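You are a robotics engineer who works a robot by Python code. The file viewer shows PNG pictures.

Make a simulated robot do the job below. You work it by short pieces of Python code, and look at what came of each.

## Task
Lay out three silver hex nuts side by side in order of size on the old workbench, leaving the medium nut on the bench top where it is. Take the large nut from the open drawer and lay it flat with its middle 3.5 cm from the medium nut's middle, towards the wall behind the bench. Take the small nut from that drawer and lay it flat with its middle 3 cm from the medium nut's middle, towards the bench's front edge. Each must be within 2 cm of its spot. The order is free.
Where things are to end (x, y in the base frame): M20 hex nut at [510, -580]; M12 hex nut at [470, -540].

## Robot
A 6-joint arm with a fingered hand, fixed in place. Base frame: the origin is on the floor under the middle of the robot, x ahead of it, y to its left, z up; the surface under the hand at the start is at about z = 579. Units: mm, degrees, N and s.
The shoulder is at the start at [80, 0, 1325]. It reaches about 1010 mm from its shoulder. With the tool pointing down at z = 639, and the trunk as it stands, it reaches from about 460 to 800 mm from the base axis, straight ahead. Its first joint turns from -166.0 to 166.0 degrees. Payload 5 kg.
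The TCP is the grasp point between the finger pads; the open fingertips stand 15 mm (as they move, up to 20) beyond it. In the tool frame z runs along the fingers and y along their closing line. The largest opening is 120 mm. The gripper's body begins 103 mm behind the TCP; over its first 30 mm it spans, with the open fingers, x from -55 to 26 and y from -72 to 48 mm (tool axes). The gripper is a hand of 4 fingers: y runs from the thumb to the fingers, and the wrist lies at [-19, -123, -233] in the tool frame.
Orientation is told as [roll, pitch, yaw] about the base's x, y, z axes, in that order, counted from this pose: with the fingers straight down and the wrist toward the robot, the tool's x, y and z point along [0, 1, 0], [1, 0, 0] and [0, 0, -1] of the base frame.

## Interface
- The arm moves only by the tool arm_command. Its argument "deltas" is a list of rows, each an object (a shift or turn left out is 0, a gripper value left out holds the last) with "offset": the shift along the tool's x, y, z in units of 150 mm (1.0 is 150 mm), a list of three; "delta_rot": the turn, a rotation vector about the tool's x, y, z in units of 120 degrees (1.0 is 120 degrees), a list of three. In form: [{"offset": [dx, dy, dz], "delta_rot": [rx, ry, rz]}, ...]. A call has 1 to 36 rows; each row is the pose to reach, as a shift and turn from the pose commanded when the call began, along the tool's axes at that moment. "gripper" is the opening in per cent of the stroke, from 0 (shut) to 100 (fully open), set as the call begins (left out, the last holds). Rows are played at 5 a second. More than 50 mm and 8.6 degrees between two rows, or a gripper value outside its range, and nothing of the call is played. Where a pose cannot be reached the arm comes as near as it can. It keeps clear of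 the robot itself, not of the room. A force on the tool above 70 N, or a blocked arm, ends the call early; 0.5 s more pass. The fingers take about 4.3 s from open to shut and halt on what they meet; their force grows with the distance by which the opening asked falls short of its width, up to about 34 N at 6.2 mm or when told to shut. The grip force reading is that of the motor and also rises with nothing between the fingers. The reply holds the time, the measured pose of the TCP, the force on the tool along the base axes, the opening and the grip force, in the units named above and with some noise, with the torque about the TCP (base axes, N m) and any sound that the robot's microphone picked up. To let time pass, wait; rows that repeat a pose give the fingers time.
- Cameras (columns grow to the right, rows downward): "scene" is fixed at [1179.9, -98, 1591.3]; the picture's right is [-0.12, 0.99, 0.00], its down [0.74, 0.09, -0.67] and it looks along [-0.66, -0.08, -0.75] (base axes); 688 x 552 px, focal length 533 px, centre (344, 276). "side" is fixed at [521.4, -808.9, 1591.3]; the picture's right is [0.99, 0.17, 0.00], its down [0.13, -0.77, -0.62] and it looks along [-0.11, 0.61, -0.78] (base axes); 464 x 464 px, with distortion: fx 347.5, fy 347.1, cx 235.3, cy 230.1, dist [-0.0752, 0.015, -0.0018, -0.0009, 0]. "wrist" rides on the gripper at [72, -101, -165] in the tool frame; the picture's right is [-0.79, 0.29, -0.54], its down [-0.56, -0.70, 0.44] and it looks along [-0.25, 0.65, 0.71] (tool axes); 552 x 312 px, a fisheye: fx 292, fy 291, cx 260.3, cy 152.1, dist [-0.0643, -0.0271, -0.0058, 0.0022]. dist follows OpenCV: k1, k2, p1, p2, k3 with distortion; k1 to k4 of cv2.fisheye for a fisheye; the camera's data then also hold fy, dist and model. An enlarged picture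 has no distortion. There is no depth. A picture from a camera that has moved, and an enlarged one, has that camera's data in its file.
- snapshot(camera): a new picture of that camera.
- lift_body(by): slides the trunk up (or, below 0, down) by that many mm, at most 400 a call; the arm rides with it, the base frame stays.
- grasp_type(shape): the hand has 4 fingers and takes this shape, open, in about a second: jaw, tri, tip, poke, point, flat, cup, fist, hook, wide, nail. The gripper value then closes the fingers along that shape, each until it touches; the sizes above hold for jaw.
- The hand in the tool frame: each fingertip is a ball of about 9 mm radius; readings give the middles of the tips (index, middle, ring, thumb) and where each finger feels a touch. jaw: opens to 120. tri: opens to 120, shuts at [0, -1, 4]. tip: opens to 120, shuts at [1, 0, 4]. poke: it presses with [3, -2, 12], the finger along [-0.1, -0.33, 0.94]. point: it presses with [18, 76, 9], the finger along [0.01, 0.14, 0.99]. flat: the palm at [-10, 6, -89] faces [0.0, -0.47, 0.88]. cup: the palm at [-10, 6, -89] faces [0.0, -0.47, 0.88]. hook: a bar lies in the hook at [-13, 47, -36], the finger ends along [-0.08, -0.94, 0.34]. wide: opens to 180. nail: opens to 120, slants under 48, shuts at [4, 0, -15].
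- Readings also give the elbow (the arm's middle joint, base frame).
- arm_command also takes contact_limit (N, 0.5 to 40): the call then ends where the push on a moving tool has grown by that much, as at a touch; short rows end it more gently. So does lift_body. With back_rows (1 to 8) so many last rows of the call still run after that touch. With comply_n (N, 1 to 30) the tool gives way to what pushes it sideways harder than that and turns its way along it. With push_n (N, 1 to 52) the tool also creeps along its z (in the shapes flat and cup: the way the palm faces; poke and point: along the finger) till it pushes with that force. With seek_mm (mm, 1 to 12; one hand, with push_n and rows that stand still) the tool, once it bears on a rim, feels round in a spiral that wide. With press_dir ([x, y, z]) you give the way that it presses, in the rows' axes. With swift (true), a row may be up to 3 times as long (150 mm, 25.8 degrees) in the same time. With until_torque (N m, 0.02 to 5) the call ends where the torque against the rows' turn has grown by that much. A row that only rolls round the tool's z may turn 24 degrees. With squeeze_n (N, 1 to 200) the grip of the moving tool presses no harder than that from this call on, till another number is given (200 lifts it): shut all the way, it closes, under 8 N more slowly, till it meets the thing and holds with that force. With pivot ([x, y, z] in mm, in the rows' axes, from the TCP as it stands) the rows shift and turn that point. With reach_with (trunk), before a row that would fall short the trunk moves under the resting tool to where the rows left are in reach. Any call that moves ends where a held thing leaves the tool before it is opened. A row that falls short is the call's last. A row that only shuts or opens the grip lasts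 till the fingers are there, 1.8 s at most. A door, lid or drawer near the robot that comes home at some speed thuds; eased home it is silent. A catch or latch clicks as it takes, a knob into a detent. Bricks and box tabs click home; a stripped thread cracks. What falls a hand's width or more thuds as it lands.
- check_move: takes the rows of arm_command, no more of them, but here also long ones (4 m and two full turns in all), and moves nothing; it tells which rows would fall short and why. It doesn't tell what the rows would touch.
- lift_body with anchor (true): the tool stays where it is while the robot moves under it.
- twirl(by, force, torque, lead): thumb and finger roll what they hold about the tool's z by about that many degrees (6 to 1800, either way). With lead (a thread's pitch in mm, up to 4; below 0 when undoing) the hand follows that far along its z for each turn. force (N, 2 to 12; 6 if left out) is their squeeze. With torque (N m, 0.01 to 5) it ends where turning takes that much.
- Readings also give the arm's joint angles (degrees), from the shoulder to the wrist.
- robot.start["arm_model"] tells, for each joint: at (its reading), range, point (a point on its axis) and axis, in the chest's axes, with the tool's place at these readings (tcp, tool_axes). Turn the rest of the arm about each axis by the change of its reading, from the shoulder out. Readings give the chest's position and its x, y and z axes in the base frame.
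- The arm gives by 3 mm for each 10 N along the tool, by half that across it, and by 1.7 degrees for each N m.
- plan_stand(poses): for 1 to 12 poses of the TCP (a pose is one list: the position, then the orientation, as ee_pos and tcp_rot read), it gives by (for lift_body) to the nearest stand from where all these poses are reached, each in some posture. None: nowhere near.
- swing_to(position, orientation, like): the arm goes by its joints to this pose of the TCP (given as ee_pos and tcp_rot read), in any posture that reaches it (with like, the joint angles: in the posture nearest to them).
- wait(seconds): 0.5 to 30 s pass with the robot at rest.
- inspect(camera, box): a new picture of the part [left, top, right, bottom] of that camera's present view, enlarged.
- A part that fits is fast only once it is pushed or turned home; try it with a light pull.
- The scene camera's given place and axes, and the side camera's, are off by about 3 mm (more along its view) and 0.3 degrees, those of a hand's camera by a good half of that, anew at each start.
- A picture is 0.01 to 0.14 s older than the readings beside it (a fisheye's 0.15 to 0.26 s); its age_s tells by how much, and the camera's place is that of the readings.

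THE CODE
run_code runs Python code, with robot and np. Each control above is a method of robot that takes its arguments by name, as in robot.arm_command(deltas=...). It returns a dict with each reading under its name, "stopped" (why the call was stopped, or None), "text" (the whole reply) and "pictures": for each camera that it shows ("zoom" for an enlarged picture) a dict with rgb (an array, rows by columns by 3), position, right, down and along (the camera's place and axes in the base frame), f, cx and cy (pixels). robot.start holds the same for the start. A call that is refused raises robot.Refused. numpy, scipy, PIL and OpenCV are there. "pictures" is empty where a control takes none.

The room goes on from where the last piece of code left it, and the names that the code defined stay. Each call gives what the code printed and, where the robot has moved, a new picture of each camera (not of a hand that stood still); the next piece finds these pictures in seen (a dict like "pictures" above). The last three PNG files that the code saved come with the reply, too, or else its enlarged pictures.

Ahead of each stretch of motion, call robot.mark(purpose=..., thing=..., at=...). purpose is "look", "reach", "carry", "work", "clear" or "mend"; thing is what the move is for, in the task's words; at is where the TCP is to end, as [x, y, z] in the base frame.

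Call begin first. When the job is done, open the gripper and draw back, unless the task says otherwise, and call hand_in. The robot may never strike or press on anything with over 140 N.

Request:
begin()

```text
The code runs in /workdir/runs/start0.
t: 0.0
ee_pos: [683.5, 213.8, 1114.0]
tcp_rot: [-0.1, -0.1, 0.0]
wrist_force: [0.0, 0.1, -0.5]
wrist_torque: [0.01, -0.01, 0.03]
opening: 119.5
grasp_force: 0.0
shape: jaw
fingertips: [[8.1, 68.5, 4.3], [-14.0, 69.5, 6.1], [-36.4, 69.3, 0.0], [-0.3, -69.0, 2.1]]
joint angles: [-22.0, 45.7, 0.0, 105.3, -14.4, -115.2, 11.6]
elbow: [375.7, 118.5, 1065.9]
trunk travel left (down, up): [-604.0, 236.0]
chest position: [-0.6, 0.6, 1325.9]
chest axes: [[1.0, 0.0002, -0.0001], [-0.0002, 1.0, -0.0001], [0.0001, 0.0001, 1.0]]
at 0 s; pictures: scene, wrist, side
```

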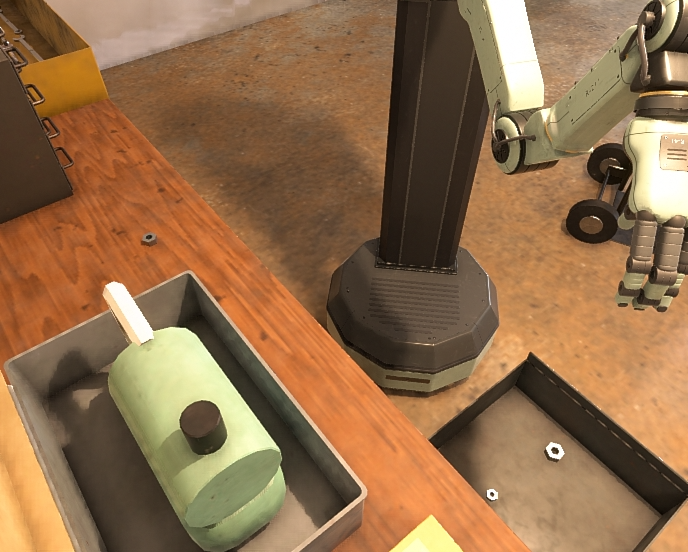

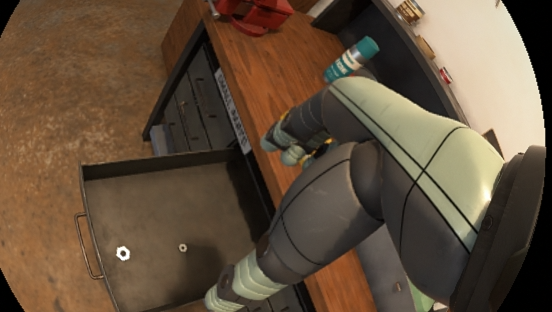

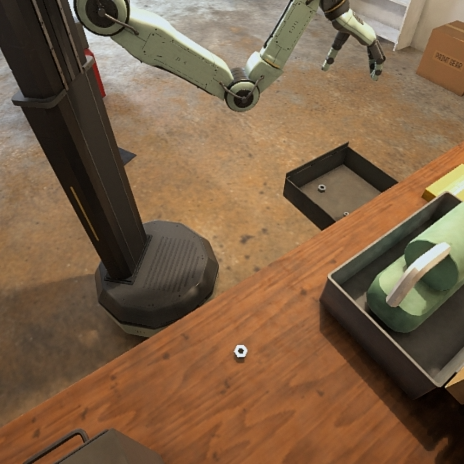

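```python
import json
print({k:v for k,v in robot.start.items() if k not in('pictures','text')})
for c,p in robot.start['pictures'].items():
    print(c,{k:(v if k!='rgb' else v.shape) for k,v in p.items()})
from PIL import Image
Z={}
def insp(name,cam,box):
    r=robot.inspect(camera=cam,box=box)
    p=r['pictures']['zoom'];Z[name]=p
    print(name,{k:(v if k!='rgb' else v.shape) for k,v in p.items()})
    Image.fromarray(p['rgb']).save(name+'.png')
    return p
insp('s_dr','scene',[470,420,580,520])
insp('d_dr','side',[295,165,365,235])
insp('w_dr','wrist',[100,205,200,295])
```

```text
{'stopped': None, 't': 0.0, 'ee_pos': [683.5, 213.8, 1114.0], 'tcp_rot': [-0.1, -0.1, 0.0], 'wrist_force': [0.0, 0.1, -0.5], 'wrist_torque': [0.01, -0.01, 0.03], 'opening': 119.5, 'grasp_force': 0.0, 'shape': 'jaw', 'fingertips': [[8.1, 68.5, 4.3], [-14.0, 69.5, 6.1], [-36.4, 69.3, 0.0], [-0.3, -69.0, 2.1]], 'joint angles': [-22.0, 45.7, 0.0, 105.3, -14.4, -115.2, 11.6], 'elbow': [375.7, 118.5, 1065.9], 'trunk travel left (down, up)': [-604.0, 236.0], 'chest position': [-0.6, 0.6, 1325.9], 'chest axes': [[1.0, 0.0002, -0.0001], [-0.0002, 1.0, -0.0001], [0.0001, 0.0001, 1.0]], 'arm_model': {'at': [-22.01, 45.71, 0.0, 105.3, -14.44, -115.17, 11.61], 'range': [[-164.0, 164.0], [-66.0, 124.0], [0.0, 0.0], [2.0, 147.0], [-164.0, 164.0], [-115.0, 115.0], [-172.0, 172.0]], 'point': [[79.9, -0.1, 105.1], [79.9, -0.1, 0.1], [160.9, 32.7, -85.2], [375.1, 119.3, -256.4], [455.4, 151.7, -180.1], [559.2, 193.7, 22.1], [601.5, 193.7, -33.6]], 'axis': [[0.0001, 0.0001, -1.0], [0.3748, -0.9271, 0.0], [0.0, 0.0, 0.0], [0.3748, -0.9271, 0.0], [0.4492, 0.1815, 0.8748], [0.1607, -0.9796, 0.1208], [0.6044, 0.0009, -0.7967]], 'slides': [False, False, False, False, False, False, False], 'tcp': [682.9, 213.4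, -210.5], 'tool_axes': [[-0.0004, 1.0, 0.0009], [1.0, 0.0004, 0.0033], [0.0033, 0.0009, -1.0]]}}
scene {'position': array([1179.9,  -98. , 1591.3]), 'right': array([-0.12  ,  0.9928,  0.    ]), 'down': array([ 0.7404,  0.0895, -0.6662]), 'along': array([-0.6614, -0.08  , -0.7457]), 'f': 533.3, 'cx': 344.0, 'cy': 276.0, 'age_s': 0.022, 'rgb': (552, 688, 3)}
wrist {'position': array([ 581.2,  286.5, 1279.2]), 'right': array([ 0.2869, -0.7893,  0.5429]), 'down': array([-0.6973, -0.5606, -0.4465]), 'along': array([ 0.6568, -0.2505, -0.7112]), 'f': 292.0, 'cx': 260.3, 'cy': 152.1, 'fy': 291.0, 'dist': array([-0.0643, -0.0271, -0.0058,  0.0022]), 'model': 'fisheye', 'age_s': 0.16, 'rgb': (312, 552, 3)}
side {'position': array([ 521.4, -808.9, 1591.3]), 'right': array([0.9857, 0.1687, 0.    ]), 'down': array([ 0.1319, -0.7705, -0.6237]), 'along': array([-0.1052,  0.6147, -0.7817]), 'f': 347.5, 'cx': 235.3, 'cy': 230.1, 'fy': 347.1, 'dist': array([-0.0752,  0.015 , -0.0018, -0.0009,  0.    ]), 'model': 'radial', 'age_s': 0.039, 'rgb': (464, 464, 3)}
s_dr {'position': array([1179.9,  -98. , 1591.3]), 'right': array([-0.12  ,  0.9928,  0.    ]), 'down': array([ 0.7404,  0.0895, -0.6662]), 'along': array([-0.6614, -0.08  , -0.7457]), 'f': 2944.0, 'cx': -655.1, 'cy': -794.9, 'age_s': 0.022, 'rgb': (552, 688, 3)}
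d_dr {'position': array([ 521.4, -808.9, 1591.3]), 'right': array([0.9857, 0.1687, 0.    ]), 'down': array([ 0.1319, -0.7705, -0.6237]), 'along': array([-0.1052,  0.6147, -0.7817]), 'f': 2250.8, 'cx': -387.7, 'cy': 429.1, 'age_s': 0.039, 'rgb': (464, 464, 3)}
w_dr {'position': array([ 581.2,  286.5, 1279.2]), 'right': array([ 0.2869, -0.7893,  0.5429]), 'down': array([-0.6973, -0.5606, -0.4465]), 'along': array([ 0.6568, -0.2505, -0.7112]), 'f': 1068.5, 'cx': 779.4, 'cy': -173.1, 'age_s': 0.16, 'rgb': (552, 552, 3)}
at 0 s; pictures: s_dr.png, d_dr.png, w_dr.png
```

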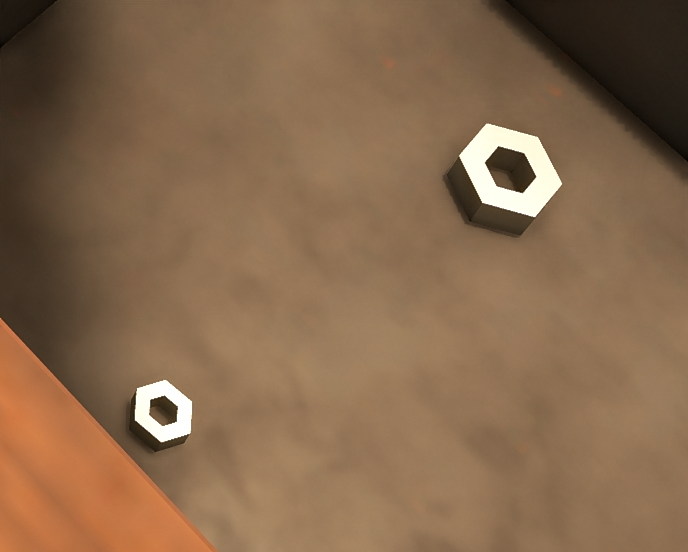

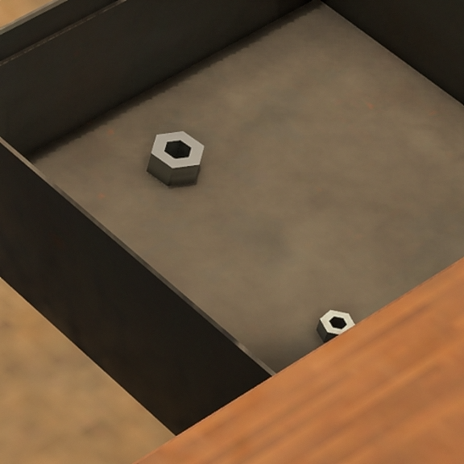

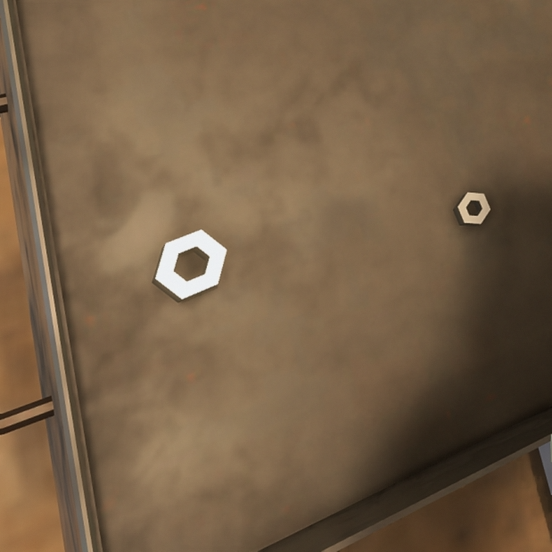

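```python
import cv2
def ray(p,u,v):
    f=p['f'];fy=p.get('fy',f)
    if 'dist' in p and p.get('model')=='fisheye':
        K=np.array([[f,0,p['cx']],[0,fy,p['cy']],[0,0,1]])
        x,y=cv2.fisheye.undistortPoints(np.array([[[u,v]]],float),K,np.array(p['dist'],float))[0,0]
    elif 'dist' in p:
        K=np.array([[f,0,p['cx']],[0,fy,p['cy']],[0,0,1]])
        x,y=cv2.undistortPoints(np.array([[[u,v]]],float),K,np.array(p['dist'],float))[0,0]
    else:
        x=(u-p['cx'])/f;y=(v-p['cy'])/fy
    d=x*np.array(p['right'])+y*np.array(p['down'])+np.array(p['along'])
    return np.array(p['position'],float),d/np.linalg.norm(d)
def tri(rs):
    A=np.zeros((3,3));b=np.zeros(3)
    for o,d in rs:
        M=np.eye(3)-np.outer(d,d);A+=M;b+=M@o
    X=np.linalg.solve(A,b)
    return X,[round(float(np.linalg.norm(np.cross(X-o,d))),1) for o,d in rs]
def onz(p,u,v,z):
    o,d=ray(p,u,v);return o+d*(z-o[2])/d[2]
def proj(p,X):
    X=np.array(X,float)-p['position'];x=X@p['right'];y=X@p['down'];z=X@p['along']
    f=p['f'];fy=p.get('fy',f)
    K=np.array([[f,0,p['cx']],[0,fy,p['cy']],[0,0,1]])
    if p.get('model')=='fisheye':
        return cv2.fisheye.projectPoints(np.array([[[x,y,z]]]),np.zeros(3),np.zeros(3),K,np.array(p['dist'],float))[0][0,0]
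    if 'dist' in p:
        return cv2.projectPoints(np.array([[x,y,z]]),np.zeros(3),np.zeros(3),K,np.array(p['dist'],float))[0][0,0]
    return np.array([p['cx']+f*x/z,p['cy']+fy*y/z])
np.set_printoptions(precision=1,suppress=True)
L=[ray(Z['s_dr'],510.5,169.5),ray(Z['d_dr'],178,149.5),ray(Z['w_dr'],191.5,264.5)]
S=[ray(Z['s_dr'],163.5,411),ray(Z['d_dr'],337.5,322.5),ray(Z['w_dr'],474,208)]
print(tri(L),tri(L[:2]));print(tri(S),tri(S[:2]))
insp('s_m','scene',[120,215,180,263])
insp('d_m','side',[211,322,271,382])
```

```text
(array([700.6, 257.6, 595.2]), [3.1, 1.3, 4.0]) (array([699.2, 254.8, 596.8]), [0.6, 0.6])
(array([797.2, 132.7, 589.1]), [3.0, 1.5, 4.2]) (array([795.5, 130.4, 590.3]), [0.4, 0.4])
s_m {'position': array([1179.9,  -98. , 1591.3]), 'right': array([-0.1,  1. ,  0. ]), 'down': array([ 0.7,  0.1, -0.7]), 'along': array([-0.7, -0.1, -0.7]), 'f': 6115.6, 'cx': 2568.5, 'cy': 700.3, 'age_s': 0.022, 'rgb': (552, 688, 3)}
d_m {'position': array([ 521.4, -808.9, 1591.3]), 'right': array([1. , 0.2, 0. ]), 'down': array([ 0.1, -0.8, -0.6]), 'along': array([-0.1,  0.6, -0.8]), 'f': 2592.2, 'cx': 188.2, 'cy': -690.9, 'age_s': 0.039, 'rgb': (464, 464, 3)}
at 0 s; pictures: s_m.png, d_m.png
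```

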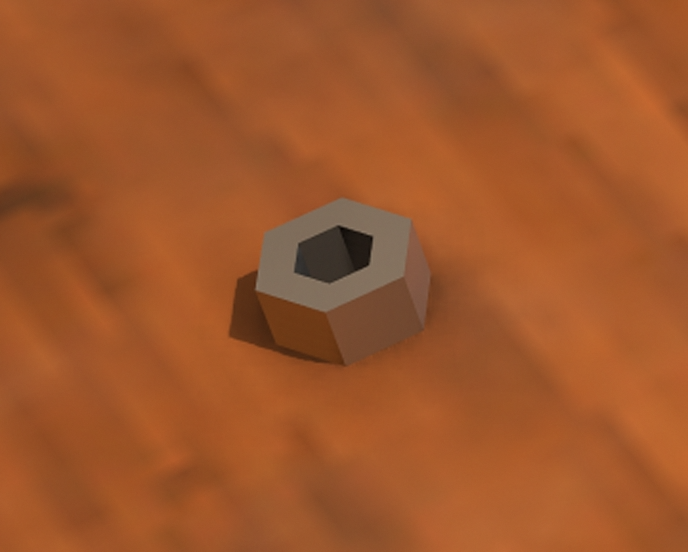

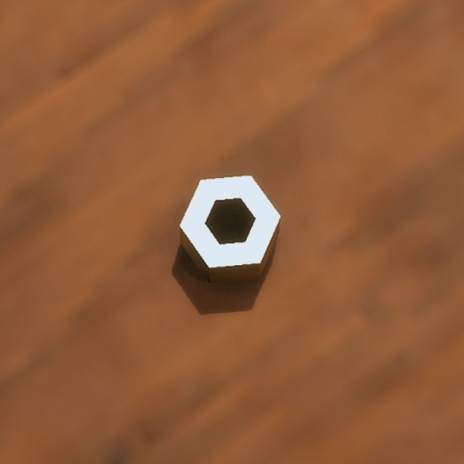

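```python
M,e=tri([ray(Z['s_m'],334.5,254.5),ray(Z['d_m'],230,221.5)]);print(M,e)
def hexinfo(p,pts,z):
    P=np.array([onz(p,u,v,z) for u,v in pts]);c=P.mean(0)
    d=P-c;r=np.hypot(d[:,0],d[:,1]);a=np.degrees(np.arctan2(d[:,1],d[:,0]))
    ang=np.degrees(np.angle(np.exp(1j*6*np.radians(a)).mean()))/6
    print('c',c,'r',r,'AF',round(r.mean()*3**.5,1),'vertex ang',round(ang,1))
    return c,ang
hexinfo(Z['s_m'],[(343,198),(411,219),(404,277),(325,311),(256,290),(264,231)],M[2])
hexinfo(Z['d_m'],[(201,180),(251,176),(280,216),(260,263),(209,267),(180,226)],M[2])
print('bottom',tri([ray(Z['s_m'],345,365),(onz(Z['s_m'],325,311,M[2]),np.array([0,0,1.]))]))
hexinfo(Z['s_dr'],[(487,124),(538,137),(562,183),(534,216),(483,203),(459,156)],596)
hexinfo(Z['w_dr'],[(201,230),(227,250),(218,285),(182,299),(156,279),(165,244)],596)
print('bottom',tri([ray(Z['s_dr'],521,236),(onz(Z['s_dr'],534,216,596),np.array([0,0,1.]))]))
hexinfo(Z['s_dr'],[(166,380),(192,401),(190,433),(162,442),(135,420),(137,389)],590)
hexinfo(Z['w_dr'],[(466,193),(483,192),(490,207),(482,223),(465,224),(458,209)],590)
P0=robot.start['pictures'];sc,sd,wr=P0['scene'],P0['side'],P0['wrist']
zb=M[2]-13
print('bench edge',[onz(sc,u,v,zb) for u,v in[(108,99),(430,440),(533,552)]],[onz(sd,u,v,zb) for u,v in[(0,428),(322,231),(464,142)]])
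print('drawer corner', tri([ray(sc,530,353),ray(sd,285,175)]))
print('drawer corner2', tri([ray(wr,81,167),ray(sd,349,143)]))
print('tub corner',tri([ray(sc,190,271),ray(sd,328,277)]),tri([ray(sc,366,492),ray(sd,447,193)]))
print('handle',tri([ray(sc,112,287),ray(sd,393,298)]))
for n,p in(('sc',sc),('sd',sd),('wr',wr)):
    Image.fromarray(p['rgb']).resize((p['rgb'].shape[1]*2,p['rgb'].shape[0]*2),Image.LANCZOS).save(n+'.png')
```

```text
[ 490.1 -560.4  874.4] [0.8, 0.8]
c [ 489.2 -560.1  874.4] r [13.8 13.9 14.2 13.7 13.9 14.3] AF 24.2 vertex ang 14.4
c [ 490.7 -560.9  874.4] r [14.  13.9 13.9 14.  13.9 13.9] AF 24.1 vertex ang 14.9
bottom (array([ 502.5, -556.7,  861.7]), [0.1, 0.1])
c [698.4 255.5 596. ] r [17.2 17.6 17.4 17.1 17.5 17.5] AF 30.1 vertex ang 20.1
c [703.6 260.2 596. ] r [17.5 17.6 17.8 17.2 17.3 17.7] AF 30.3 vertex ang 20.0
bottom (array([714.7, 261.4, 579.6]), [0.2, 0.2])
c [795.  130.8 590. ] r [10.5 10.6 10.4 10.5 10.6 10.5] AF 18.2 vertex ang -6.7
c [800.4 135.4 590. ] r [10.6 11.1 10.3 10.5 11.  10.2] AF 18.4 vertex ang -1.5
bench edge [array([  -8.4, -862. ,  861.4]), array([832. , -15.4, 861.4]), array([965.2, 115. , 861.4])] [array([  61. , -791.6,  861.4]), array([ 654.1, -198.7,  861.4]), array([1151.9,  292. ,  861.4])]
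drawer corner (array([541. , 200.8, 687.7]), [1.1, 1.1])
drawer corner2 (array([790.8, 439.1, 692.4]), [1.6, 1.6])
tub corner (array([ 648. , -408.5,  968.5]), [1.9, 1.9]) (array([ 956.8, -101.6,  966.6]), [2.9, 2.9])
handle (array([ 749.4, -474.6, 1035.4]), [5.3, 5.3])
at 0 s; pictures: sc.png, sd.png, wr.png
```

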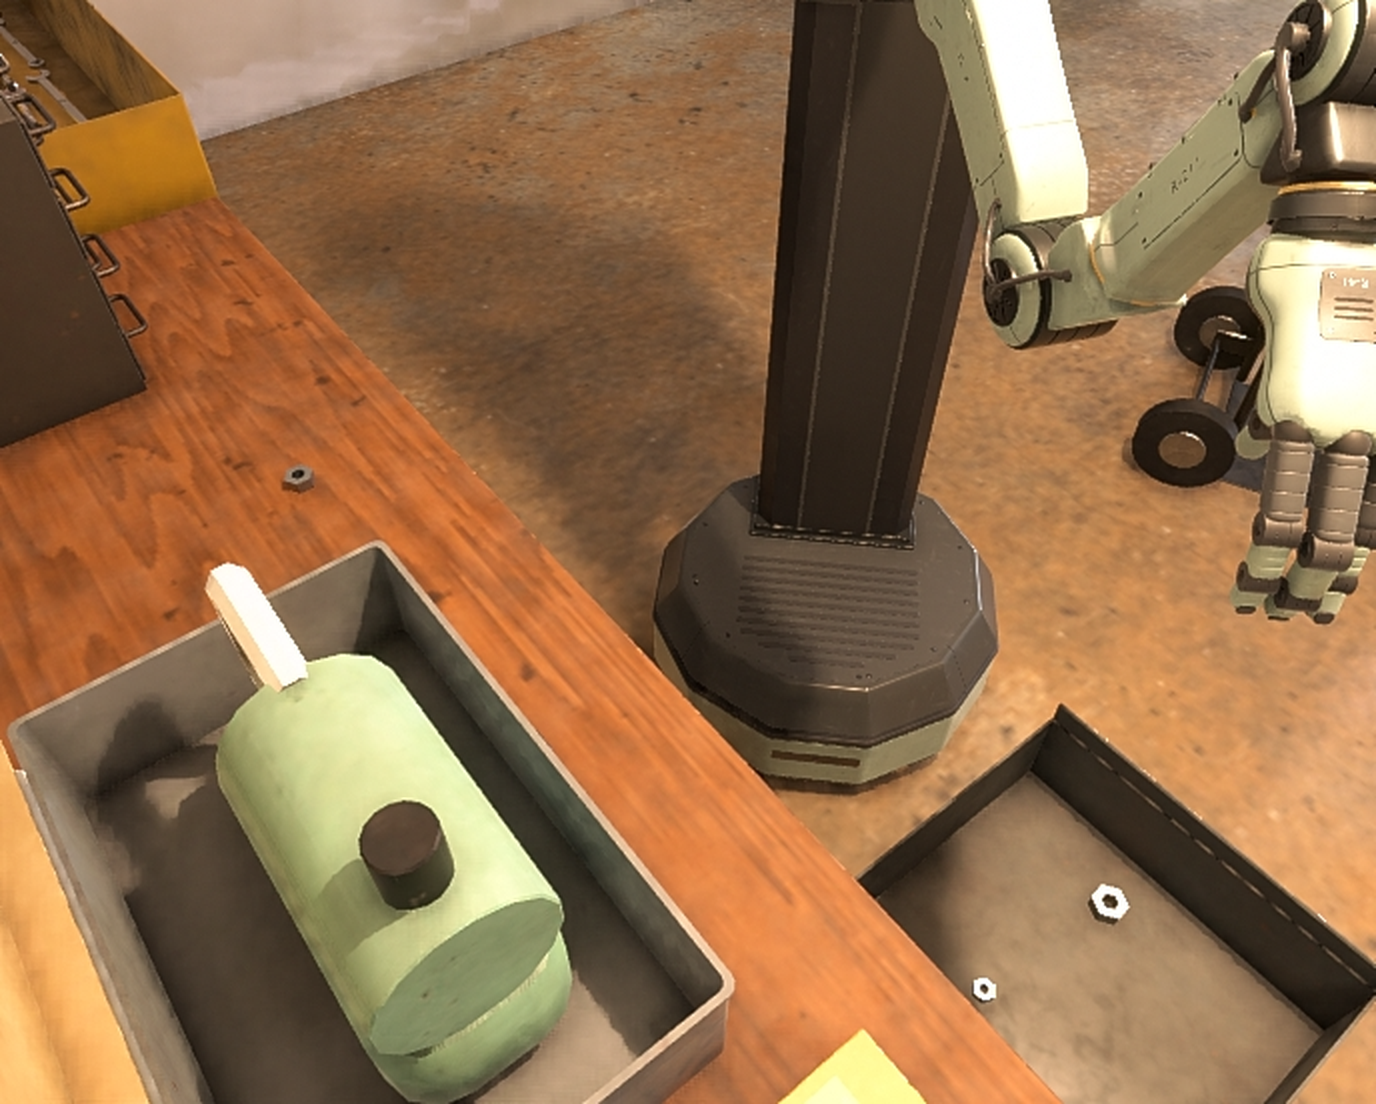

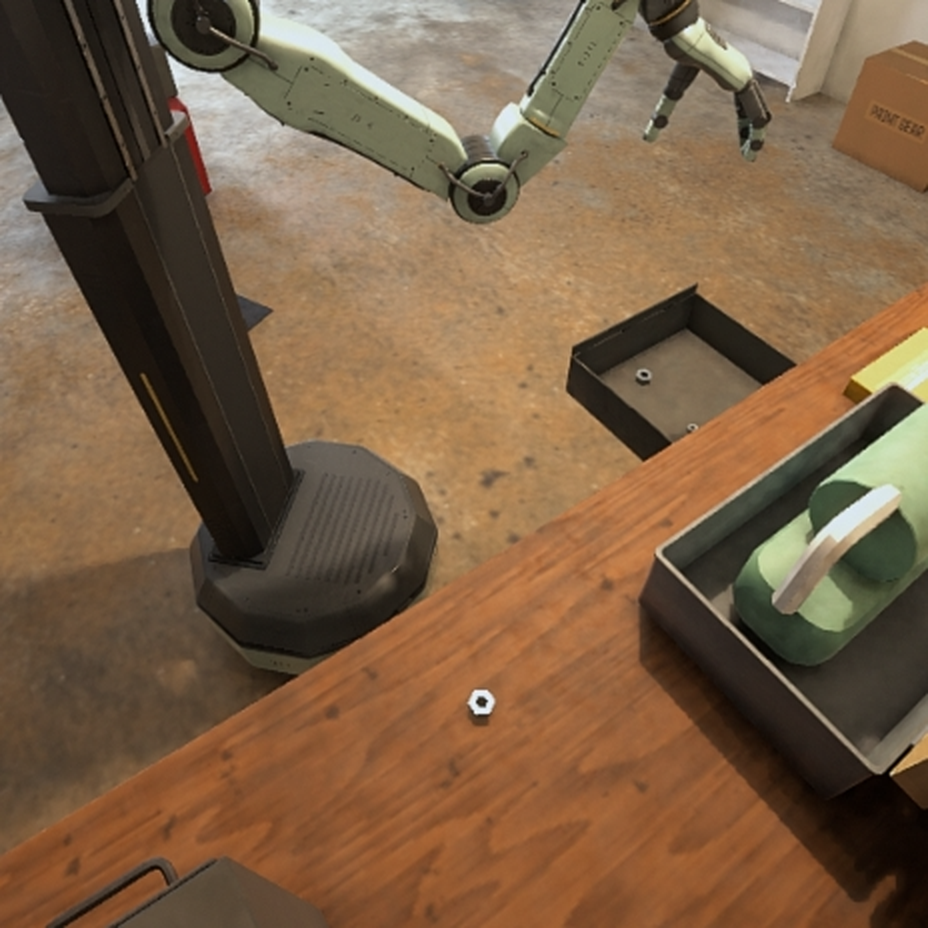

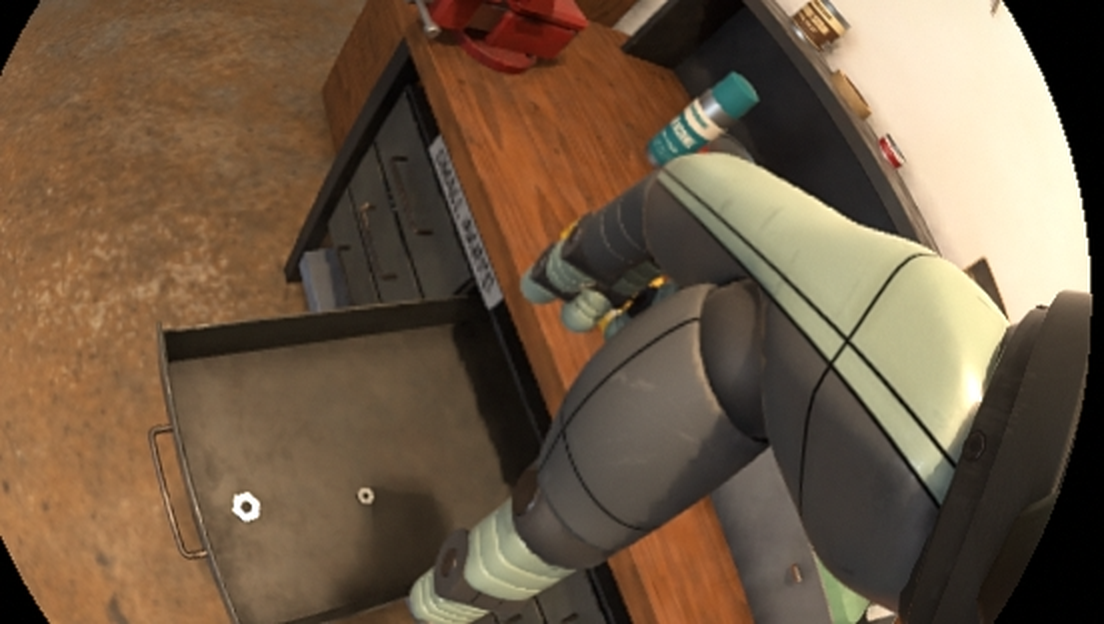

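```python
from scipy.spatial.transform import Rotation as Rot, Slerp
from scipy.optimize import least_squares
am=robot.start['arm_model']
R0=np.array([[0,1,0],[1,0,0],[0,0,-1.]]).T
def Rof(rpy): return Rot.from_euler('xyz',rpy,degrees=True).as_matrix()@R0
def fk(q,chest):
    R=np.eye(3);t=np.zeros(3);pts=[]
    for i in range(7):
        a=np.array(am['axis'][i]);p=np.array(am['point'][i])
        pts.append(R@p+t+chest)
        if np.linalg.norm(a)<.5: continue
        Ri=Rot.from_rotvec(a/np.linalg.norm(a)*np.radians(q[i]-am['at'][i])).as_matrix()
        t=t+R@(p-Ri@p);R=R@Ri
    return R@np.array(am['tcp'])+t+chest,R@np.array(am['tool_axes']).T,np.array(pts)
idx=[0,1,3,4,5,6]
lo=np.array([am['range'][i][0] for i in idx]);hi=np.array([am['range'][i][1] for i in idx])
def ik(P,R,cz,q0):
    ch=np.array([0,0,cz])
    def full(x):
        q=np.zeros(7);q[idx]=x;return q
    def res(x):
        p,r,_=fk(full(x),ch);return np.r_[p-P,300*Rot.from_matrix(r@R.T).as_rotvec()]
    s=least_squares(res,np.clip(np.array(q0)[idx],lo+.01,hi-.01),bounds=(lo,hi))
    q=full(s.x);return q,np.linalg.norm(s.fun),fk(q,ch)[2]
q0=robot.start['joint angles']
for cz in(1200,1150,1100):
  print('chest',cz)
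  for n,P,ys in[('L',[699,255,598],[50,-10]),('S',[796,131,598],[26,-34,-94]),('Lp',[515,-585,881],[45,30,15,0,-105,-135]),('Sp',[469,-539,881],[45,30,15,-105,-135])]:
    for y in ys:
        qq=[-np.degrees(np.arctan2(P[1],P[0]-80)),45,0,60,0,-70,0]
        q,e,pts=ik(np.array(P),Rof([0,0,y]),cz,qq);print(n,y,q,round(e,1),'elbow',pts[3],'wrist',pts[5])
print('cab',onz(sc,73,195,861.5),onz(sc,0,223,861.5))
c=onz(sc,73,195,861.5)
print(tri([ray(sd,109,430),(c,np.array([0,0,1.]))]),tri([ray(sc,5,52),(c,np.array([0,0,1.]))]))
insp('cab','scene',[0,0,250,250]);insp('cab2','side',[0,330,200,464])
```

```text
chest 1200
L 50 [-15.   29.5   0.   61.3  23.2 -61.2 -40.9] 0.0 elbow [306.1  60.5 864.9] wrist [634.9 148.4 831.1]
L -10 [-27.5  26.5   0.   66.3 -24.  -64.   42.5] 0.0 elbow [271.7  99.7 853. ] wrist [574.5 257.2 831. ]
S 26 [ -5.6  38.4   0.   45.6  15.9 -49.9 -27. ] 0.0 elbow [361.7  27.4 905.1] wrist [694.1  59.7 831.1]
S -34 [-16.9  42.    0.   38.7 -32.7 -59.8  62.4] 0.0 elbow [368.2  87.7 923.8] wrist [683.2 183.6 831. ]
S -94 [-19.4  57.6   0.   11.9 -33.2 -79.1 121.3] 65.5 elbow [ 423.5  121.1 1014.6] wrist [711.  222.4 859.3]
Lp 45 [  62.2   78.3    0.    11.9   35.6  -97.7 -104.3] 21.9 elbow [ 269.5 -359.6 1155.5] wrist [ 428.1 -660.4 1118.3]
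Lp 30 [ 63.   74.8   0.   18.9  37.1 -94.8 -90.1] 0.0 elbow [ 263.1 -359.  1130.7] wrist [ 418.3 -663.3 1114.1]
Lp 15 [ 63.2  62.    0.   46.5  36.5 -97.8 -69.6] 0.0 elbow [ 250.4 -337.  1043.2] wrist [ 401.4 -635.6 1114.1]
Lp 0 [ 62.7  55.5   0.   60.3  32.5 -95.6 -53.5] 0.0 elbow [ 244.  -317.5 1001.3] wrist [ 392.1 -604.4 1114.1]
Lp -105 [ 45.8  49.6   0.   72.7 -31.6 -99.5  47.4] 0.0 elbow [ 313.3 -240.2  965.5] wrist [ 528.  -461.2 1114. ]
Lp -135 [  43.6   59.7    0.    51.4  -39.1 -107.5   78. ] 0.0 elbow [ 348.5 -255.9 1028. ] wrist [ 588.2 -484.3 1114. ]
Sp 45 [  63.7   62.8    0.    44.5   39.  -115.   -94. ] 2.4 elbow [ 248.3 -340.5 1048.7] wrist [ 397.1 -641.7 1113. ]
Sp 30 [  64.7   56.     0.    59.2   40.5 -112.6  -77.6] 0.0 elbow [ 233.7 -324.5 1004.4] wrist [ 372.3 -617.3 1114.1]
Sp 15 [  65.    50.7    0.    70.3   38.7 -108.8  -63. ] 0.0 elbow [ 223.7 -307.6  972.2] wrist [ 355.4 -589.6 1114.1]
Sp -105 [  45.9   41.1    0.    90.1  -32.7 -107.1   42.4] 0.0 elbow [ 286.5 -213.3  919. ] wrist [ 482.  -415.2 1114. ]
Sp -135 [  43.5   48.6    0.    73.6  -42.4 -115.    70. ] 9.7 elbow [ 320.  -227.8  959.8] wrist [ 543.5 -440.  1108.1]
chest 1150
L 50 [-15.   29.3   0.   70.1  21.7 -69.1 -37.3] 0.0 elbow [304.9  60.1 814. ] wrist [634.9 148.4 831.1]
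L -10 [-27.5  26.6   0.   74.6 -22.7 -71.7  39. ] 0.0 elbow [272.1  99.9 803.3] wrist [574.5 257.2 831. ]
S 26 [ -5.6  36.9   0.   56.8  14.2 -59.2 -23.9] 0.0 elbow [354.   26.6 847.9] wrist [694.1  59.7 831.1]
S -34 [-16.9  39.7   0.   51.6 -30.1 -68.9  56.3] 0.0 elbow [357.3  84.4 861.8] wrist [683.2 183.6 831. ]
S -94 [-19.6  61.    0.   11.9 -33.2 -83.9 119.4] 49.0 elbow [433.  125.7 986.7] wrist [728.4 230.8 850. ]
Lp 45 [  62.2   82.     0.    11.9   36.  -101.1 -102. ] 19.0 elbow [ 270.4 -361.4 1131.9] wrist [ 429.6 -663.8 1116.7]
Lp 30 [  63.    75.5    0.    25.8   37.7 -100.8  -85.5] 0.0 elbow [ 263.5 -359.7 1085.4] wrist [ 418.3 -663.3 1114.1]
Lp 15 [  63.2   65.     0.    48.6   37.  -102.   -66.4] 0.0 elbow [ 253.9 -343.9 1013.3] wrist [ 401.4 -635.6 1114.1]
Lp 0 [ 62.7  58.9   0.   61.9  32.9 -99.9 -50.8] 0.0 elbow [ 249.1 -327.5  973.1] wrist [ 392.1 -604.4 1114.1]
Lp -105 [  45.8   53.3    0.    74.1  -32.2 -103.9   44.6] 0.0 elbow [ 323.6 -250.8  938.1] wrist [ 528.  -461.2 1114. ]
Lp -135 [  43.6   62.9    0.    53.3  -40.3 -111.4   74.5] 0.0 elbow [ 355.  -262.1  998.8] wrist [ 588.2 -484.3 1114. ]
Sp 45 [  63.6   70.3    0.    36.1   39.3 -115.   -93.9] 17.2 elbow [ 256.2 -355.  1049.6] wrist [ 406.  -656.8 1108.6]
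Sp 30 [  64.6   60.     0.    59.    41.9 -115.   -74.6] 7.6 elbow [ 239.2 -336.   979.9] wrist [ 374.6 -621.7 1110.5]
Sp 15 [  65.    54.4    0.    71.8   40.  -112.8  -59.5] 0.0 elbow [ 229.6 -320.4  944.7] wrist [ 355.3 -589.6 1114.1]
Sp -105 [  45.9   45.5    0.    91.4  -33.8 -111.8   39.2] 0.0 elbow [ 300.8 -228.   892.4] wrist [ 482.  -415.2 1114. ]
Sp -135 [  43.5   52.1    0.    73.2  -44.3 -115.    66.9] 30.9 elbow [ 330.3 -237.5  930.7] wrist [ 547.7 -443.6 1095.8]
chest 1100
L 50 [-15.   30.2   0.   76.9  20.8 -76.4 -34.4] 0.0 elbow [310.1  61.5 767.9] wrist [634.9 148.4 831.1]
L -10 [-27.5  27.7   0.   81.2 -21.9 -78.9  35.9] 0.0 elbow [278.1 103.1 757.7] wrist [574.5 257.2 831. ]
S 26 [ -5.6  37.1   0.   64.8  13.2 -67.2 -21.8] 0.0 elbow [355.1  26.7 798.9] wrist [694.1  59.7 831. ]
S -34 [-16.9  39.6   0.   60.3 -28.7 -76.3  51.9] 0.0 elbow [356.5  84.2 811. ] wrist [683.2 183.6 831. ]
S -94 [-19.7  64.5   0.   11.9 -33.2 -88.5 117.4] 34.7 elbow [441.5 129.6 960.1] wrist [744.  238.1 843. ]
Lp 45 [  62.2   85.7    0.    11.9   36.6 -104.2  -99.7] 18.5 elbow [ 270.4 -361.8 1108.5] wrist [ 429.6 -664.4 1115.6]
Lp 30 [  63.    78.9    0.    26.7   38.3 -104.2  -82.7] 0.0 elbow [ 264.9 -362.5 1059.7] wrist [ 418.3 -663.3 1114.1]
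Lp 15 [  63.2   68.9    0.    49.    37.6 -105.3  -63.8] 0.0 elbow [ 257.6 -351.3  989.5] wrist [ 401.4 -635.6 1114.1]
Lp 0 [  62.7   63.     0.    62.2   33.4 -103.6  -48.3] 0.0 elbow [ 254.5 -337.9  949.8] wrist [ 392.1 -604.4 1114.1]
Lp -105 [  45.8   57.7    0.    74.4  -32.9 -107.8   42. ] 0.0 elbow [ 334.1 -261.6  915.2] wrist [ 528.  -461.2 1114. ]
Lp -135 [  43.6   66.8    0.    53.7  -41.5 -114.7   71.5] 0.0 elbow [ 361.8 -268.6  975.2] wrist [ 588.2 -484.3 1114. ]
Sp 45 [  63.5   78.9    0.    25.9   38.9 -115.   -94.8] 25.1 elbow [ 261.3 -364.3 1059.8] wrist [ 412.1 -667.3 1109.4]
Sp 30 [  64.6   66.1    0.    53.5   42.9 -115.   -73.4] 24.3 elbow [ 246.3 -350.3  970.4] wrist [ 381.2 -634.6 1104.4]
Sp 15 [  65.    58.8    0.    71.1   41.4 -115.   -56.7] 6.8 elbow [ 235.6 -333.7  922.2] wrist [ 356.2 -592.6 1110.5]
Sp -105 [  45.9   50.1    0.    91.4  -35.1 -115.    36.2] 5.3 elbow [ 314.6 -241.9  868.5] wrist [ 483.  -415.5 1110.4]
Sp -135 [  43.4   56.3    0.    71.9  -46.3 -115.    63.9] 49.7 elbow [ 341.7 -247.4  906.5] wrist [ 553.3 -447.4 1086.1]
cab [ 372.7 -775.2  861.5] [ 473.6 -881.3  861.5]
(array([ 372.7, -775.1, 1159.2]), [0.1, 0.1]) (array([ 372. , -774.4, 1170.9]), [1.1, 1.1])
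cab {'position': array([1179.9,  -98. , 1591.3]), 'right': array([-0.1,  1. ,  0. ]), 'down': array([ 0.7,  0.1, -0.7]), 'along': array([-0.7, -0.1, -0.7]), 'f': 1177.6, 'cx': 759.6, 'cy': 609.4, 'age_s': 0.022, 'rgb': (552, 688, 3)}
cab2 {'position': array([ 521.4, -808.9, 1591.3]), 'right': array([1. , 0.2, 0. ]), 'down': array([ 0.1, -0.8, -0.6]), 'along': array([-0.1,  0.6, -0.8]), 'f': 748.8, 'cx': 540.5, 'cy': -78.2, 'age_s': 0.039, 'rgb': (464, 464, 3)}
at 0 s; pictures: cab.png, cab2.png
```

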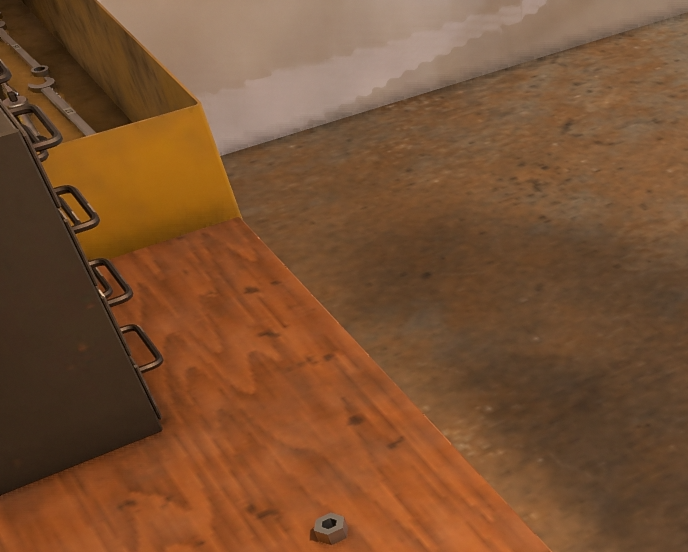

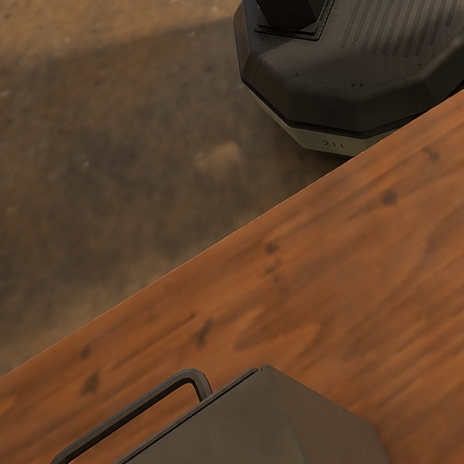

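```python
def show(r):
    global last
    last=r
    print({k:v for k,v in r.items() if k not in('pictures','text','chest axes','arm_model')})
robot.mark(purpose="reach",thing="large nut (M20) in the open drawer",at=[700,256,598])
show(robot.grasp_type(shape='nail'))
show(robot.lift_body(by=-110))
print(last['text'])
```

```text
{'stopped': None, 't': 0.9, 'ee_pos': [683.4, 213.7, 1114.1], 'tcp_rot': [-0.1, -0.1, 0.0], 'wrist_force': [0.3, 0.5, 0.1], 'wrist_torque': [0.0, -0.03, -0.02], 'opening': 115.9, 'grasp_force': 0.1, 'shape': 'nail', 'fingertips': [[0.2, 62.4, 4.5], [-11.9, -4.1, -50.5], [-32.7, -7.7, -62.3], [-0.3, -70.4, 1.6]], 'joint angles': [-22.0, 45.7, 0.0, 105.3, -14.5, -115.2, 11.6], 'elbow': [375.7, 118.5, 1065.9], 'trunk travel left (down, up)': [-604.0, 236.0], 'chest position': [-0.6, 0.6, 1325.9]}
{'stopped': None, 't': 2.8, 'ee_pos': [681.7, 213.0, 1004.1], 'tcp_rot': [-0.1, -0.1, 0.0], 'wrist_force': [-0.6, 0.3, -0.7], 'wrist_torque': [-0.01, 0.0, -0.01], 'opening': 115.9, 'grasp_force': 0.1, 'shape': 'nail', 'fingertips': [[0.2, 62.4, 4.5], [-12.0, -3.8, -55.5], [-32.9, -8.2, -65.0], [-0.3, -70.4, 1.6]], 'joint angles': [-22.1, 45.8, 0.0, 105.3, -14.5, -115.3, 11.6], 'elbow': [375.7, 119.8, 957.3], 'trunk travel left (down, up)': [-494.0, 346.0], 'chest position': [-0.7, -0.2, 1213.6]}
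t: 2.8
ee_pos: [681.7, 213.0, 1004.1]
tcp_rot: [-0.1, -0.1, 0.0]
wrist_force: [-0.6, 0.3, -0.7]
wrist_torque: [-0.01, 0.0, -0.01]
opening: 115.9
grasp_force: 0.1
shape: nail
fingertips: [[0.2, 62.4, 4.5], [-12.0, -3.8, -55.5], [-32.9, -8.2, -65.0], [-0.3, -70.4, 1.6]]
joint angles: [-22.1, 45.8, 0.0, 105.3, -14.5, -115.3, 11.6]
elbow: [375.7, 119.8, 957.3]
trunk travel left (down, up): [-494.0, 346.0]
chest position: [-0.7, -0.2, 1213.6]
chest axes: [[1.0, 0.0, 0.0002], [0.0, 1.0, 0.0], [-0.0002, 0.0, 1.0]]
at 3 s; pictures: scene, wrist, side
```

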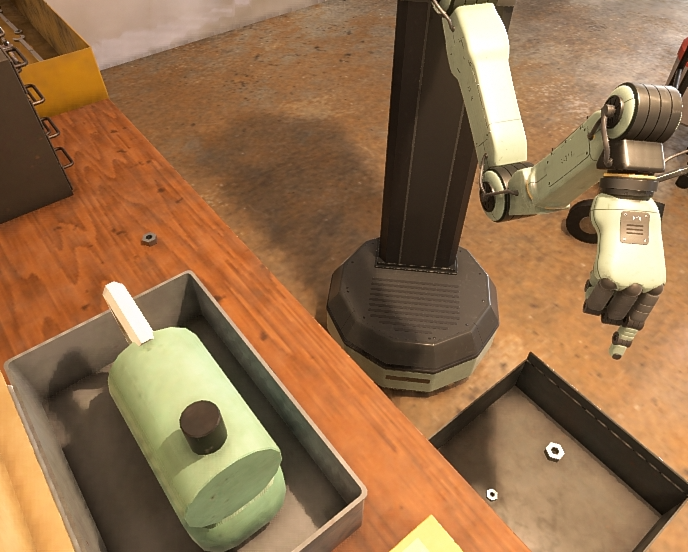

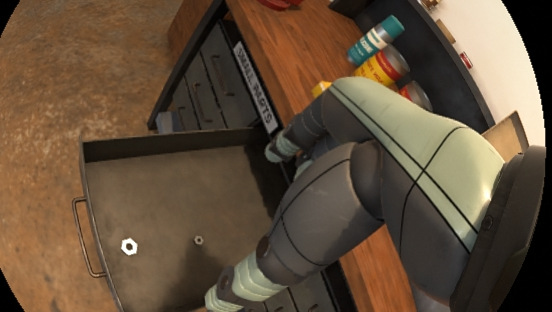

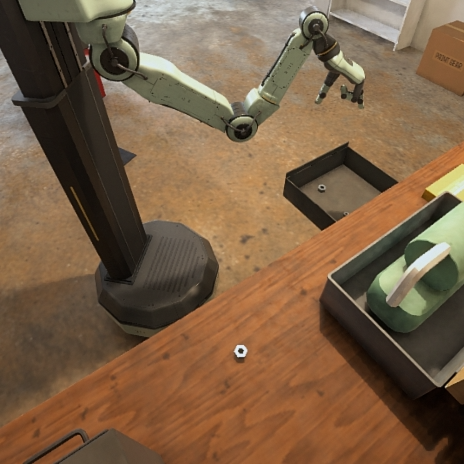

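```python
from scipy.interpolate import PchipInterpolator
def rows_from(poses,base=None):
    P0_,R0_=base if base is not None else (np.array(last['ee_pos']),Rof(last['tcp_rot']))
    out=[]
    for p in poses:
        R=Rof(p[3:]);out.append({'offset':list(map(float,R0_.T@(np.array(p[:3])-P0_)/150)),'delta_rot':list(map(float,Rot.from_matrix(R0_.T@R).as_rotvec(degrees=True)/120))})
    return out
def path(wps,step=38,rstep=6.5,start=None,nmin=2):
    W=np.array([start if start is not None else list(last['ee_pos'])+list(last['tcp_rot'])]+[list(w) for w in wps],float)
    d=np.maximum(np.linalg.norm(np.diff(W[:,:3],axis=0),axis=1)/step,np.linalg.norm(np.diff(W[:,3:],axis=0),axis=1)/rstep)
    s=np.r_[0,np.cumsum(d)];F=PchipInterpolator(s,W);ss=np.linspace(0,s[-1],800);D=F(ss)
    dd=np.maximum(np.linalg.norm(np.diff(D[:,:3],axis=0),axis=1)/step,np.linalg.norm(np.diff(D[:,3:],axis=0),axis=1)/rstep)
    a=np.r_[0,np.cumsum(dd)]
    n=nmin
    while True:
        v=np.array([min(1,(i+1)/3.5,(n-i)/3.5) for i in range(n)])
        if v.sum()>=a[-1]:break
        n+=1
    return F(np.interp(np.cumsum(v)/v.sum()*a[-1],a,ss))
def uv(P): return np.array([(P[0]-P[1])/2**.5,(P[0]+P[1])/2**.5,P[2]])
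def sim(ps,q=None,cz=None):
    q=q if q is not None else last['joint angles'];cz=cz or last['chest position'][2]
    for p in ps:
        q,e,pts=ik(p[:3],Rof(p[3:]),cz,q);print(p,'uv',uv(p)[:2],'q',q[idx],round(e,1),'el',uv(pts[3]))
    return q
ps=path([[697,252,780,0,0,42],[700,256,660,0,0,50]])
q=sim(ps)
print(robot.check_move(deltas=rows_from(ps))['text'])
print()
pc=path([[702,245,760,0,0,40],[700,60,900,0,0,20],[630,-240,945,0,0,5],[530,-510,940,0,0,15],[515,-585,905,0,0,22]],start=[700,256,630,0,0,50],step=44)
print(len(pc));sim(pc,q)
```

```text
[682.4 214.8 997.6  -0.1  -0.1   1.8] uv [330.6 634.4] q [ -21.8   45.1  105.4  -13.2 -114.5   10.6] 0.0 el [180.8 346.6 953.8]
[683.7 218.5 984.2  -0.1  -0.1   5.4] uv [328.9 637.9] q [ -21.3   43.7  105.2  -10.3 -112.5    8.7] 0.0 el [181.  339.5 946.2]
[685.6 223.9 962.9  -0.1  -0.1  10.9] uv [326.5 643.2] q [ -20.4   41.7  104.4   -6.1 -109.3    5.6] 0.0 el [181.  328.8 935.3]
[687.9 230.3 935.8  -0.1  -0.1  17.2] uv [323.6 649.3] q [ -19.5   39.3  103.    -1.5 -105.3    1.4] 0.0 el [180.6 316.3 923.4]
[690.3 236.5 905.7  -0.   -0.   23.6] uv [320.9 655.3] q [ -18.6   37.1  100.8    3.  -101.    -3.5] 0.0 el [179.6 304.  912.4]
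[692.6 242.4 871.2  -0.   -0.   29.9] uv [318.3 661.1] q [-17.7  35.   97.7   7.4 -96.2  -9. ] 0.0 el [178.2 292.  902.4]
[694.6 247.4 834.5  -0.   -0.   35.6] uv [316.3 666.1] q [-16.9  33.2  93.8  11.1 -91.4 -14.8] 0.0 el [176.6 281.5 894.1]
[696.3 250.9 797.6  -0.   -0.   40.2] uv [315.  669.8] q [-16.3  31.7  89.5  14.1 -86.7 -20.3] 0.0 el [174.9 273.  887.7]
[697.7 253.  760.6   0.    0.   43.8] uv [314.4 672.2] q [-15.8  30.6  84.8  16.5 -82.1 -25.3] 0.0 el [173.6 266.3 882.9]
[698.8 254.7 723.6   0.    0.   46.7] uv [314.  674.2] q [-15.5  29.8  79.6  18.6 -77.4 -30.1] 0.0 el [172.8 261.9 879.8]
[699.5 255.6 691.8   0.    0.   48.7] uv [313.8 675.4] q [-15.2  29.5  74.8  20.3 -73.2 -33.9] 0.0 el [172.8 259.8 878.6]
[699.9 256.  670.6   0.    0.   49.6] uv [313.9 675.9] q [-15.1  29.5  71.3  21.2 -70.2 -36.3] 0.0 el [173.1 259.3 878.3]
[700. 256. 660.   0.   0.  50.] uv [314. 676.] q [-15.   29.5  69.5  21.7 -68.7 -37.4] 0.0 el [173.4 259.2 878.4]
every row is in reach
fingertips at the last pose, as now bent (base frame): [[742.0, 306.0, 656.0], [708.0, 246.0, 716.0], [722.0, 230.0, 725.0], [657.0, 204.0, 658.0]]

27
[700.3 255.9 642.4   0.    0.   49.2] uv [314.2 676.1] q [-15.2  29.3  66.9  21.7 -65.8 -37.6] 0.0 el [172.3 258.3 877.5]
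[700.8 255.1 667.1   0.    0.   47.5] uv [315.1 675.9] q [-15.3  29.   71.4  20.1 -69.2 -34.1] 0.0 el [171.1 257.5 876.6]
[701.4 252.5 704.1   0.    0.   44.9] uv [317.4 674.6] q [-15.5  29.2  77.4  17.9 -74.1 -29.3] 0.0 el [170.8 258.5 877.1]
[702.  247.2 747.    0.    0.   41.3] uv [321.6 671.2] q [-15.6  29.9  83.7  15.4 -79.7 -23.8] 0.0 el [172.5 262.3 880. ]
[701.9 233.5 787.7   0.    0.   36.9] uv [331.2 661.5] q [-15.1  30.7  89.4  13.  -85.3 -18.9] 0.0 el [176.9 265.5 883.5]
[701.7 205.3 820.3   0.    0.   32.9] uv [351.1 641.4] q [-13.   31.3  94.4  11.8 -90.4 -16. ] 0.0 el [186.2 264.  886.2]
[701.4 171.2 847.    0.    0.   29.2] uv [374.9 617.1] q [-10.2  32.   98.5  11.4 -94.9 -14.4] 0.0 el [198.3 260.5 889. ]
[701.1 134.2 869.3   0.    0.   25.8] uv [400.8 590.6] q [ -6.9  32.8 101.6  11.4 -98.7 -13.6] 0.0 el [212.4 255.6 892.4]
[700.6  95.1 887.8   0.    0.   22.6] uv [428.1 562.6] q [  -3.3   33.6  103.9   11.7 -101.9  -13.2] 0.0 el [227.8 248.9 896.2]
[699.8  54.1 901.6   0.    0.   19.6] uv [456.6 533.1] q [   0.6   34.4  105.4   12.4 -104.3  -13.3] 0.0 el [243.7 239.8 899.8]
[696.1  12.3 912.2   0.    0.   16.6] uv [483.5 500.9] q [   4.7   34.9  106.8   13.1 -106.3  -13.5] 0.0 el [258.5 227.9 902.2]
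[688.8 -29.3 921.4   0.    0.   13.7] uv [507.8 466.3] q [   8.9   35.3  108.2   14.  -108.2  -13.9] 0.0 el [272.2 213.9 904.1]
[679.2 -70.8 929.2   0.    0.   11. ] uv [530.4 430.2] q [  13.2   35.7  109.3   15.2 -109.9  -14.5] 0.0 el [285.3 198.2 905.9]
[ 668.  -112.1  935.6    0.     0.     8.7] uv [551.7 393.1] q [  17.7   36.2  110.    16.7 -111.3  -15.4] 0.0 el [297.8 181.  907.9]
[ 655.9 -153.4  940.5    0.     0.     6.8] uv [572.3 355.3] q [  22.3   36.7  110.    18.5 -112.3  -16.8] 0.0 el [309.7 162.4 910.6]
[ 643.4 -194.7  943.7    0.     0.     5.5] uv [592.7 317.3] q [  27.    37.4  109.2   20.6 -112.9  -18.7] 0.0 el [321.2 142.4 914.1]
[ 631.1 -236.2  945.     0.     0.     5. ] uv [613.3 279.2] q [  31.7   38.4  107.4   23.  -112.9  -21.4] 0.0 el [332.1 121.5 918.7]
[ 617.9 -277.4  944.9    0.     0.     5.3] uv [633.1 240.8] q [  36.4   39.6  104.8   25.7 -112.8  -24.9] 0.0 el [342.4  99.6 924.5]
[ 602.5 -317.9  944.7    0.     0.     6.1] uv [650.8 201.3] q [  41.    40.9  101.6   28.5 -112.6  -28.9] 0.0 el [351.8  77.  931.6]
[ 586.  -357.9  944.2    0.     0.     7.4] uv [667.4 161.3] q [  45.5   42.7   97.6   31.2 -112.5  -33.4] 0.0 el [360.9  54.1 940.6]
[ 569.2 -397.8  943.5    0.     0.     9. ] uv [683.8 121.2] q [  49.6   44.8   92.7   33.7 -112.2  -38.5] 0.0 el [369.9  31.2 952.3]
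[ 553.2 -437.9  942.6    0.     0.    11. ] uv [700.8  81.5] q [  53.4   47.6   86.4   35.7 -111.6  -44.3] 0.0 el [379.6   8.6 967.6]
[ 538.8 -478.8  941.3    0.     0.    13.2] uv [719.5  42.5] q [  56.8   51.1   78.4   37.1 -110.4  -50.7] 0.0 el [390.4 -13.4 988.2]
[ 527.5 -520.4  938.6    0.     0.    15.7] uv [741.   5.] q [  59.7   55.7   67.8   37.8 -108.3  -58.2] 0.0 el [ 403.   -34.3 1016.4]
[ 520.5 -553.7  924.1    0.     0.    18.7] uv [759.5 -23.5] q [  61.6   60.1   55.7   37.8 -104.8  -66.6] 0.0 el [ 413.1  -49.9 1044.1]
[ 516.7 -574.5  911.3    0.     0.    20.9] uv [771.6 -40.8] q [  62.7   63.9   45.2   37.6 -101.4  -73.3] 0.0 el [ 421.2  -59.6 1069.5]
[ 515. -585.  905.    0.    0.   22.] uv [777.8 -49.5] q [ 63.2  66.7  38.3  37.4 -99.  -77.1] 0.0 el [ 426.3  -64.7 1087.9]
at 3 s; pictures: scene, wrist, side
```

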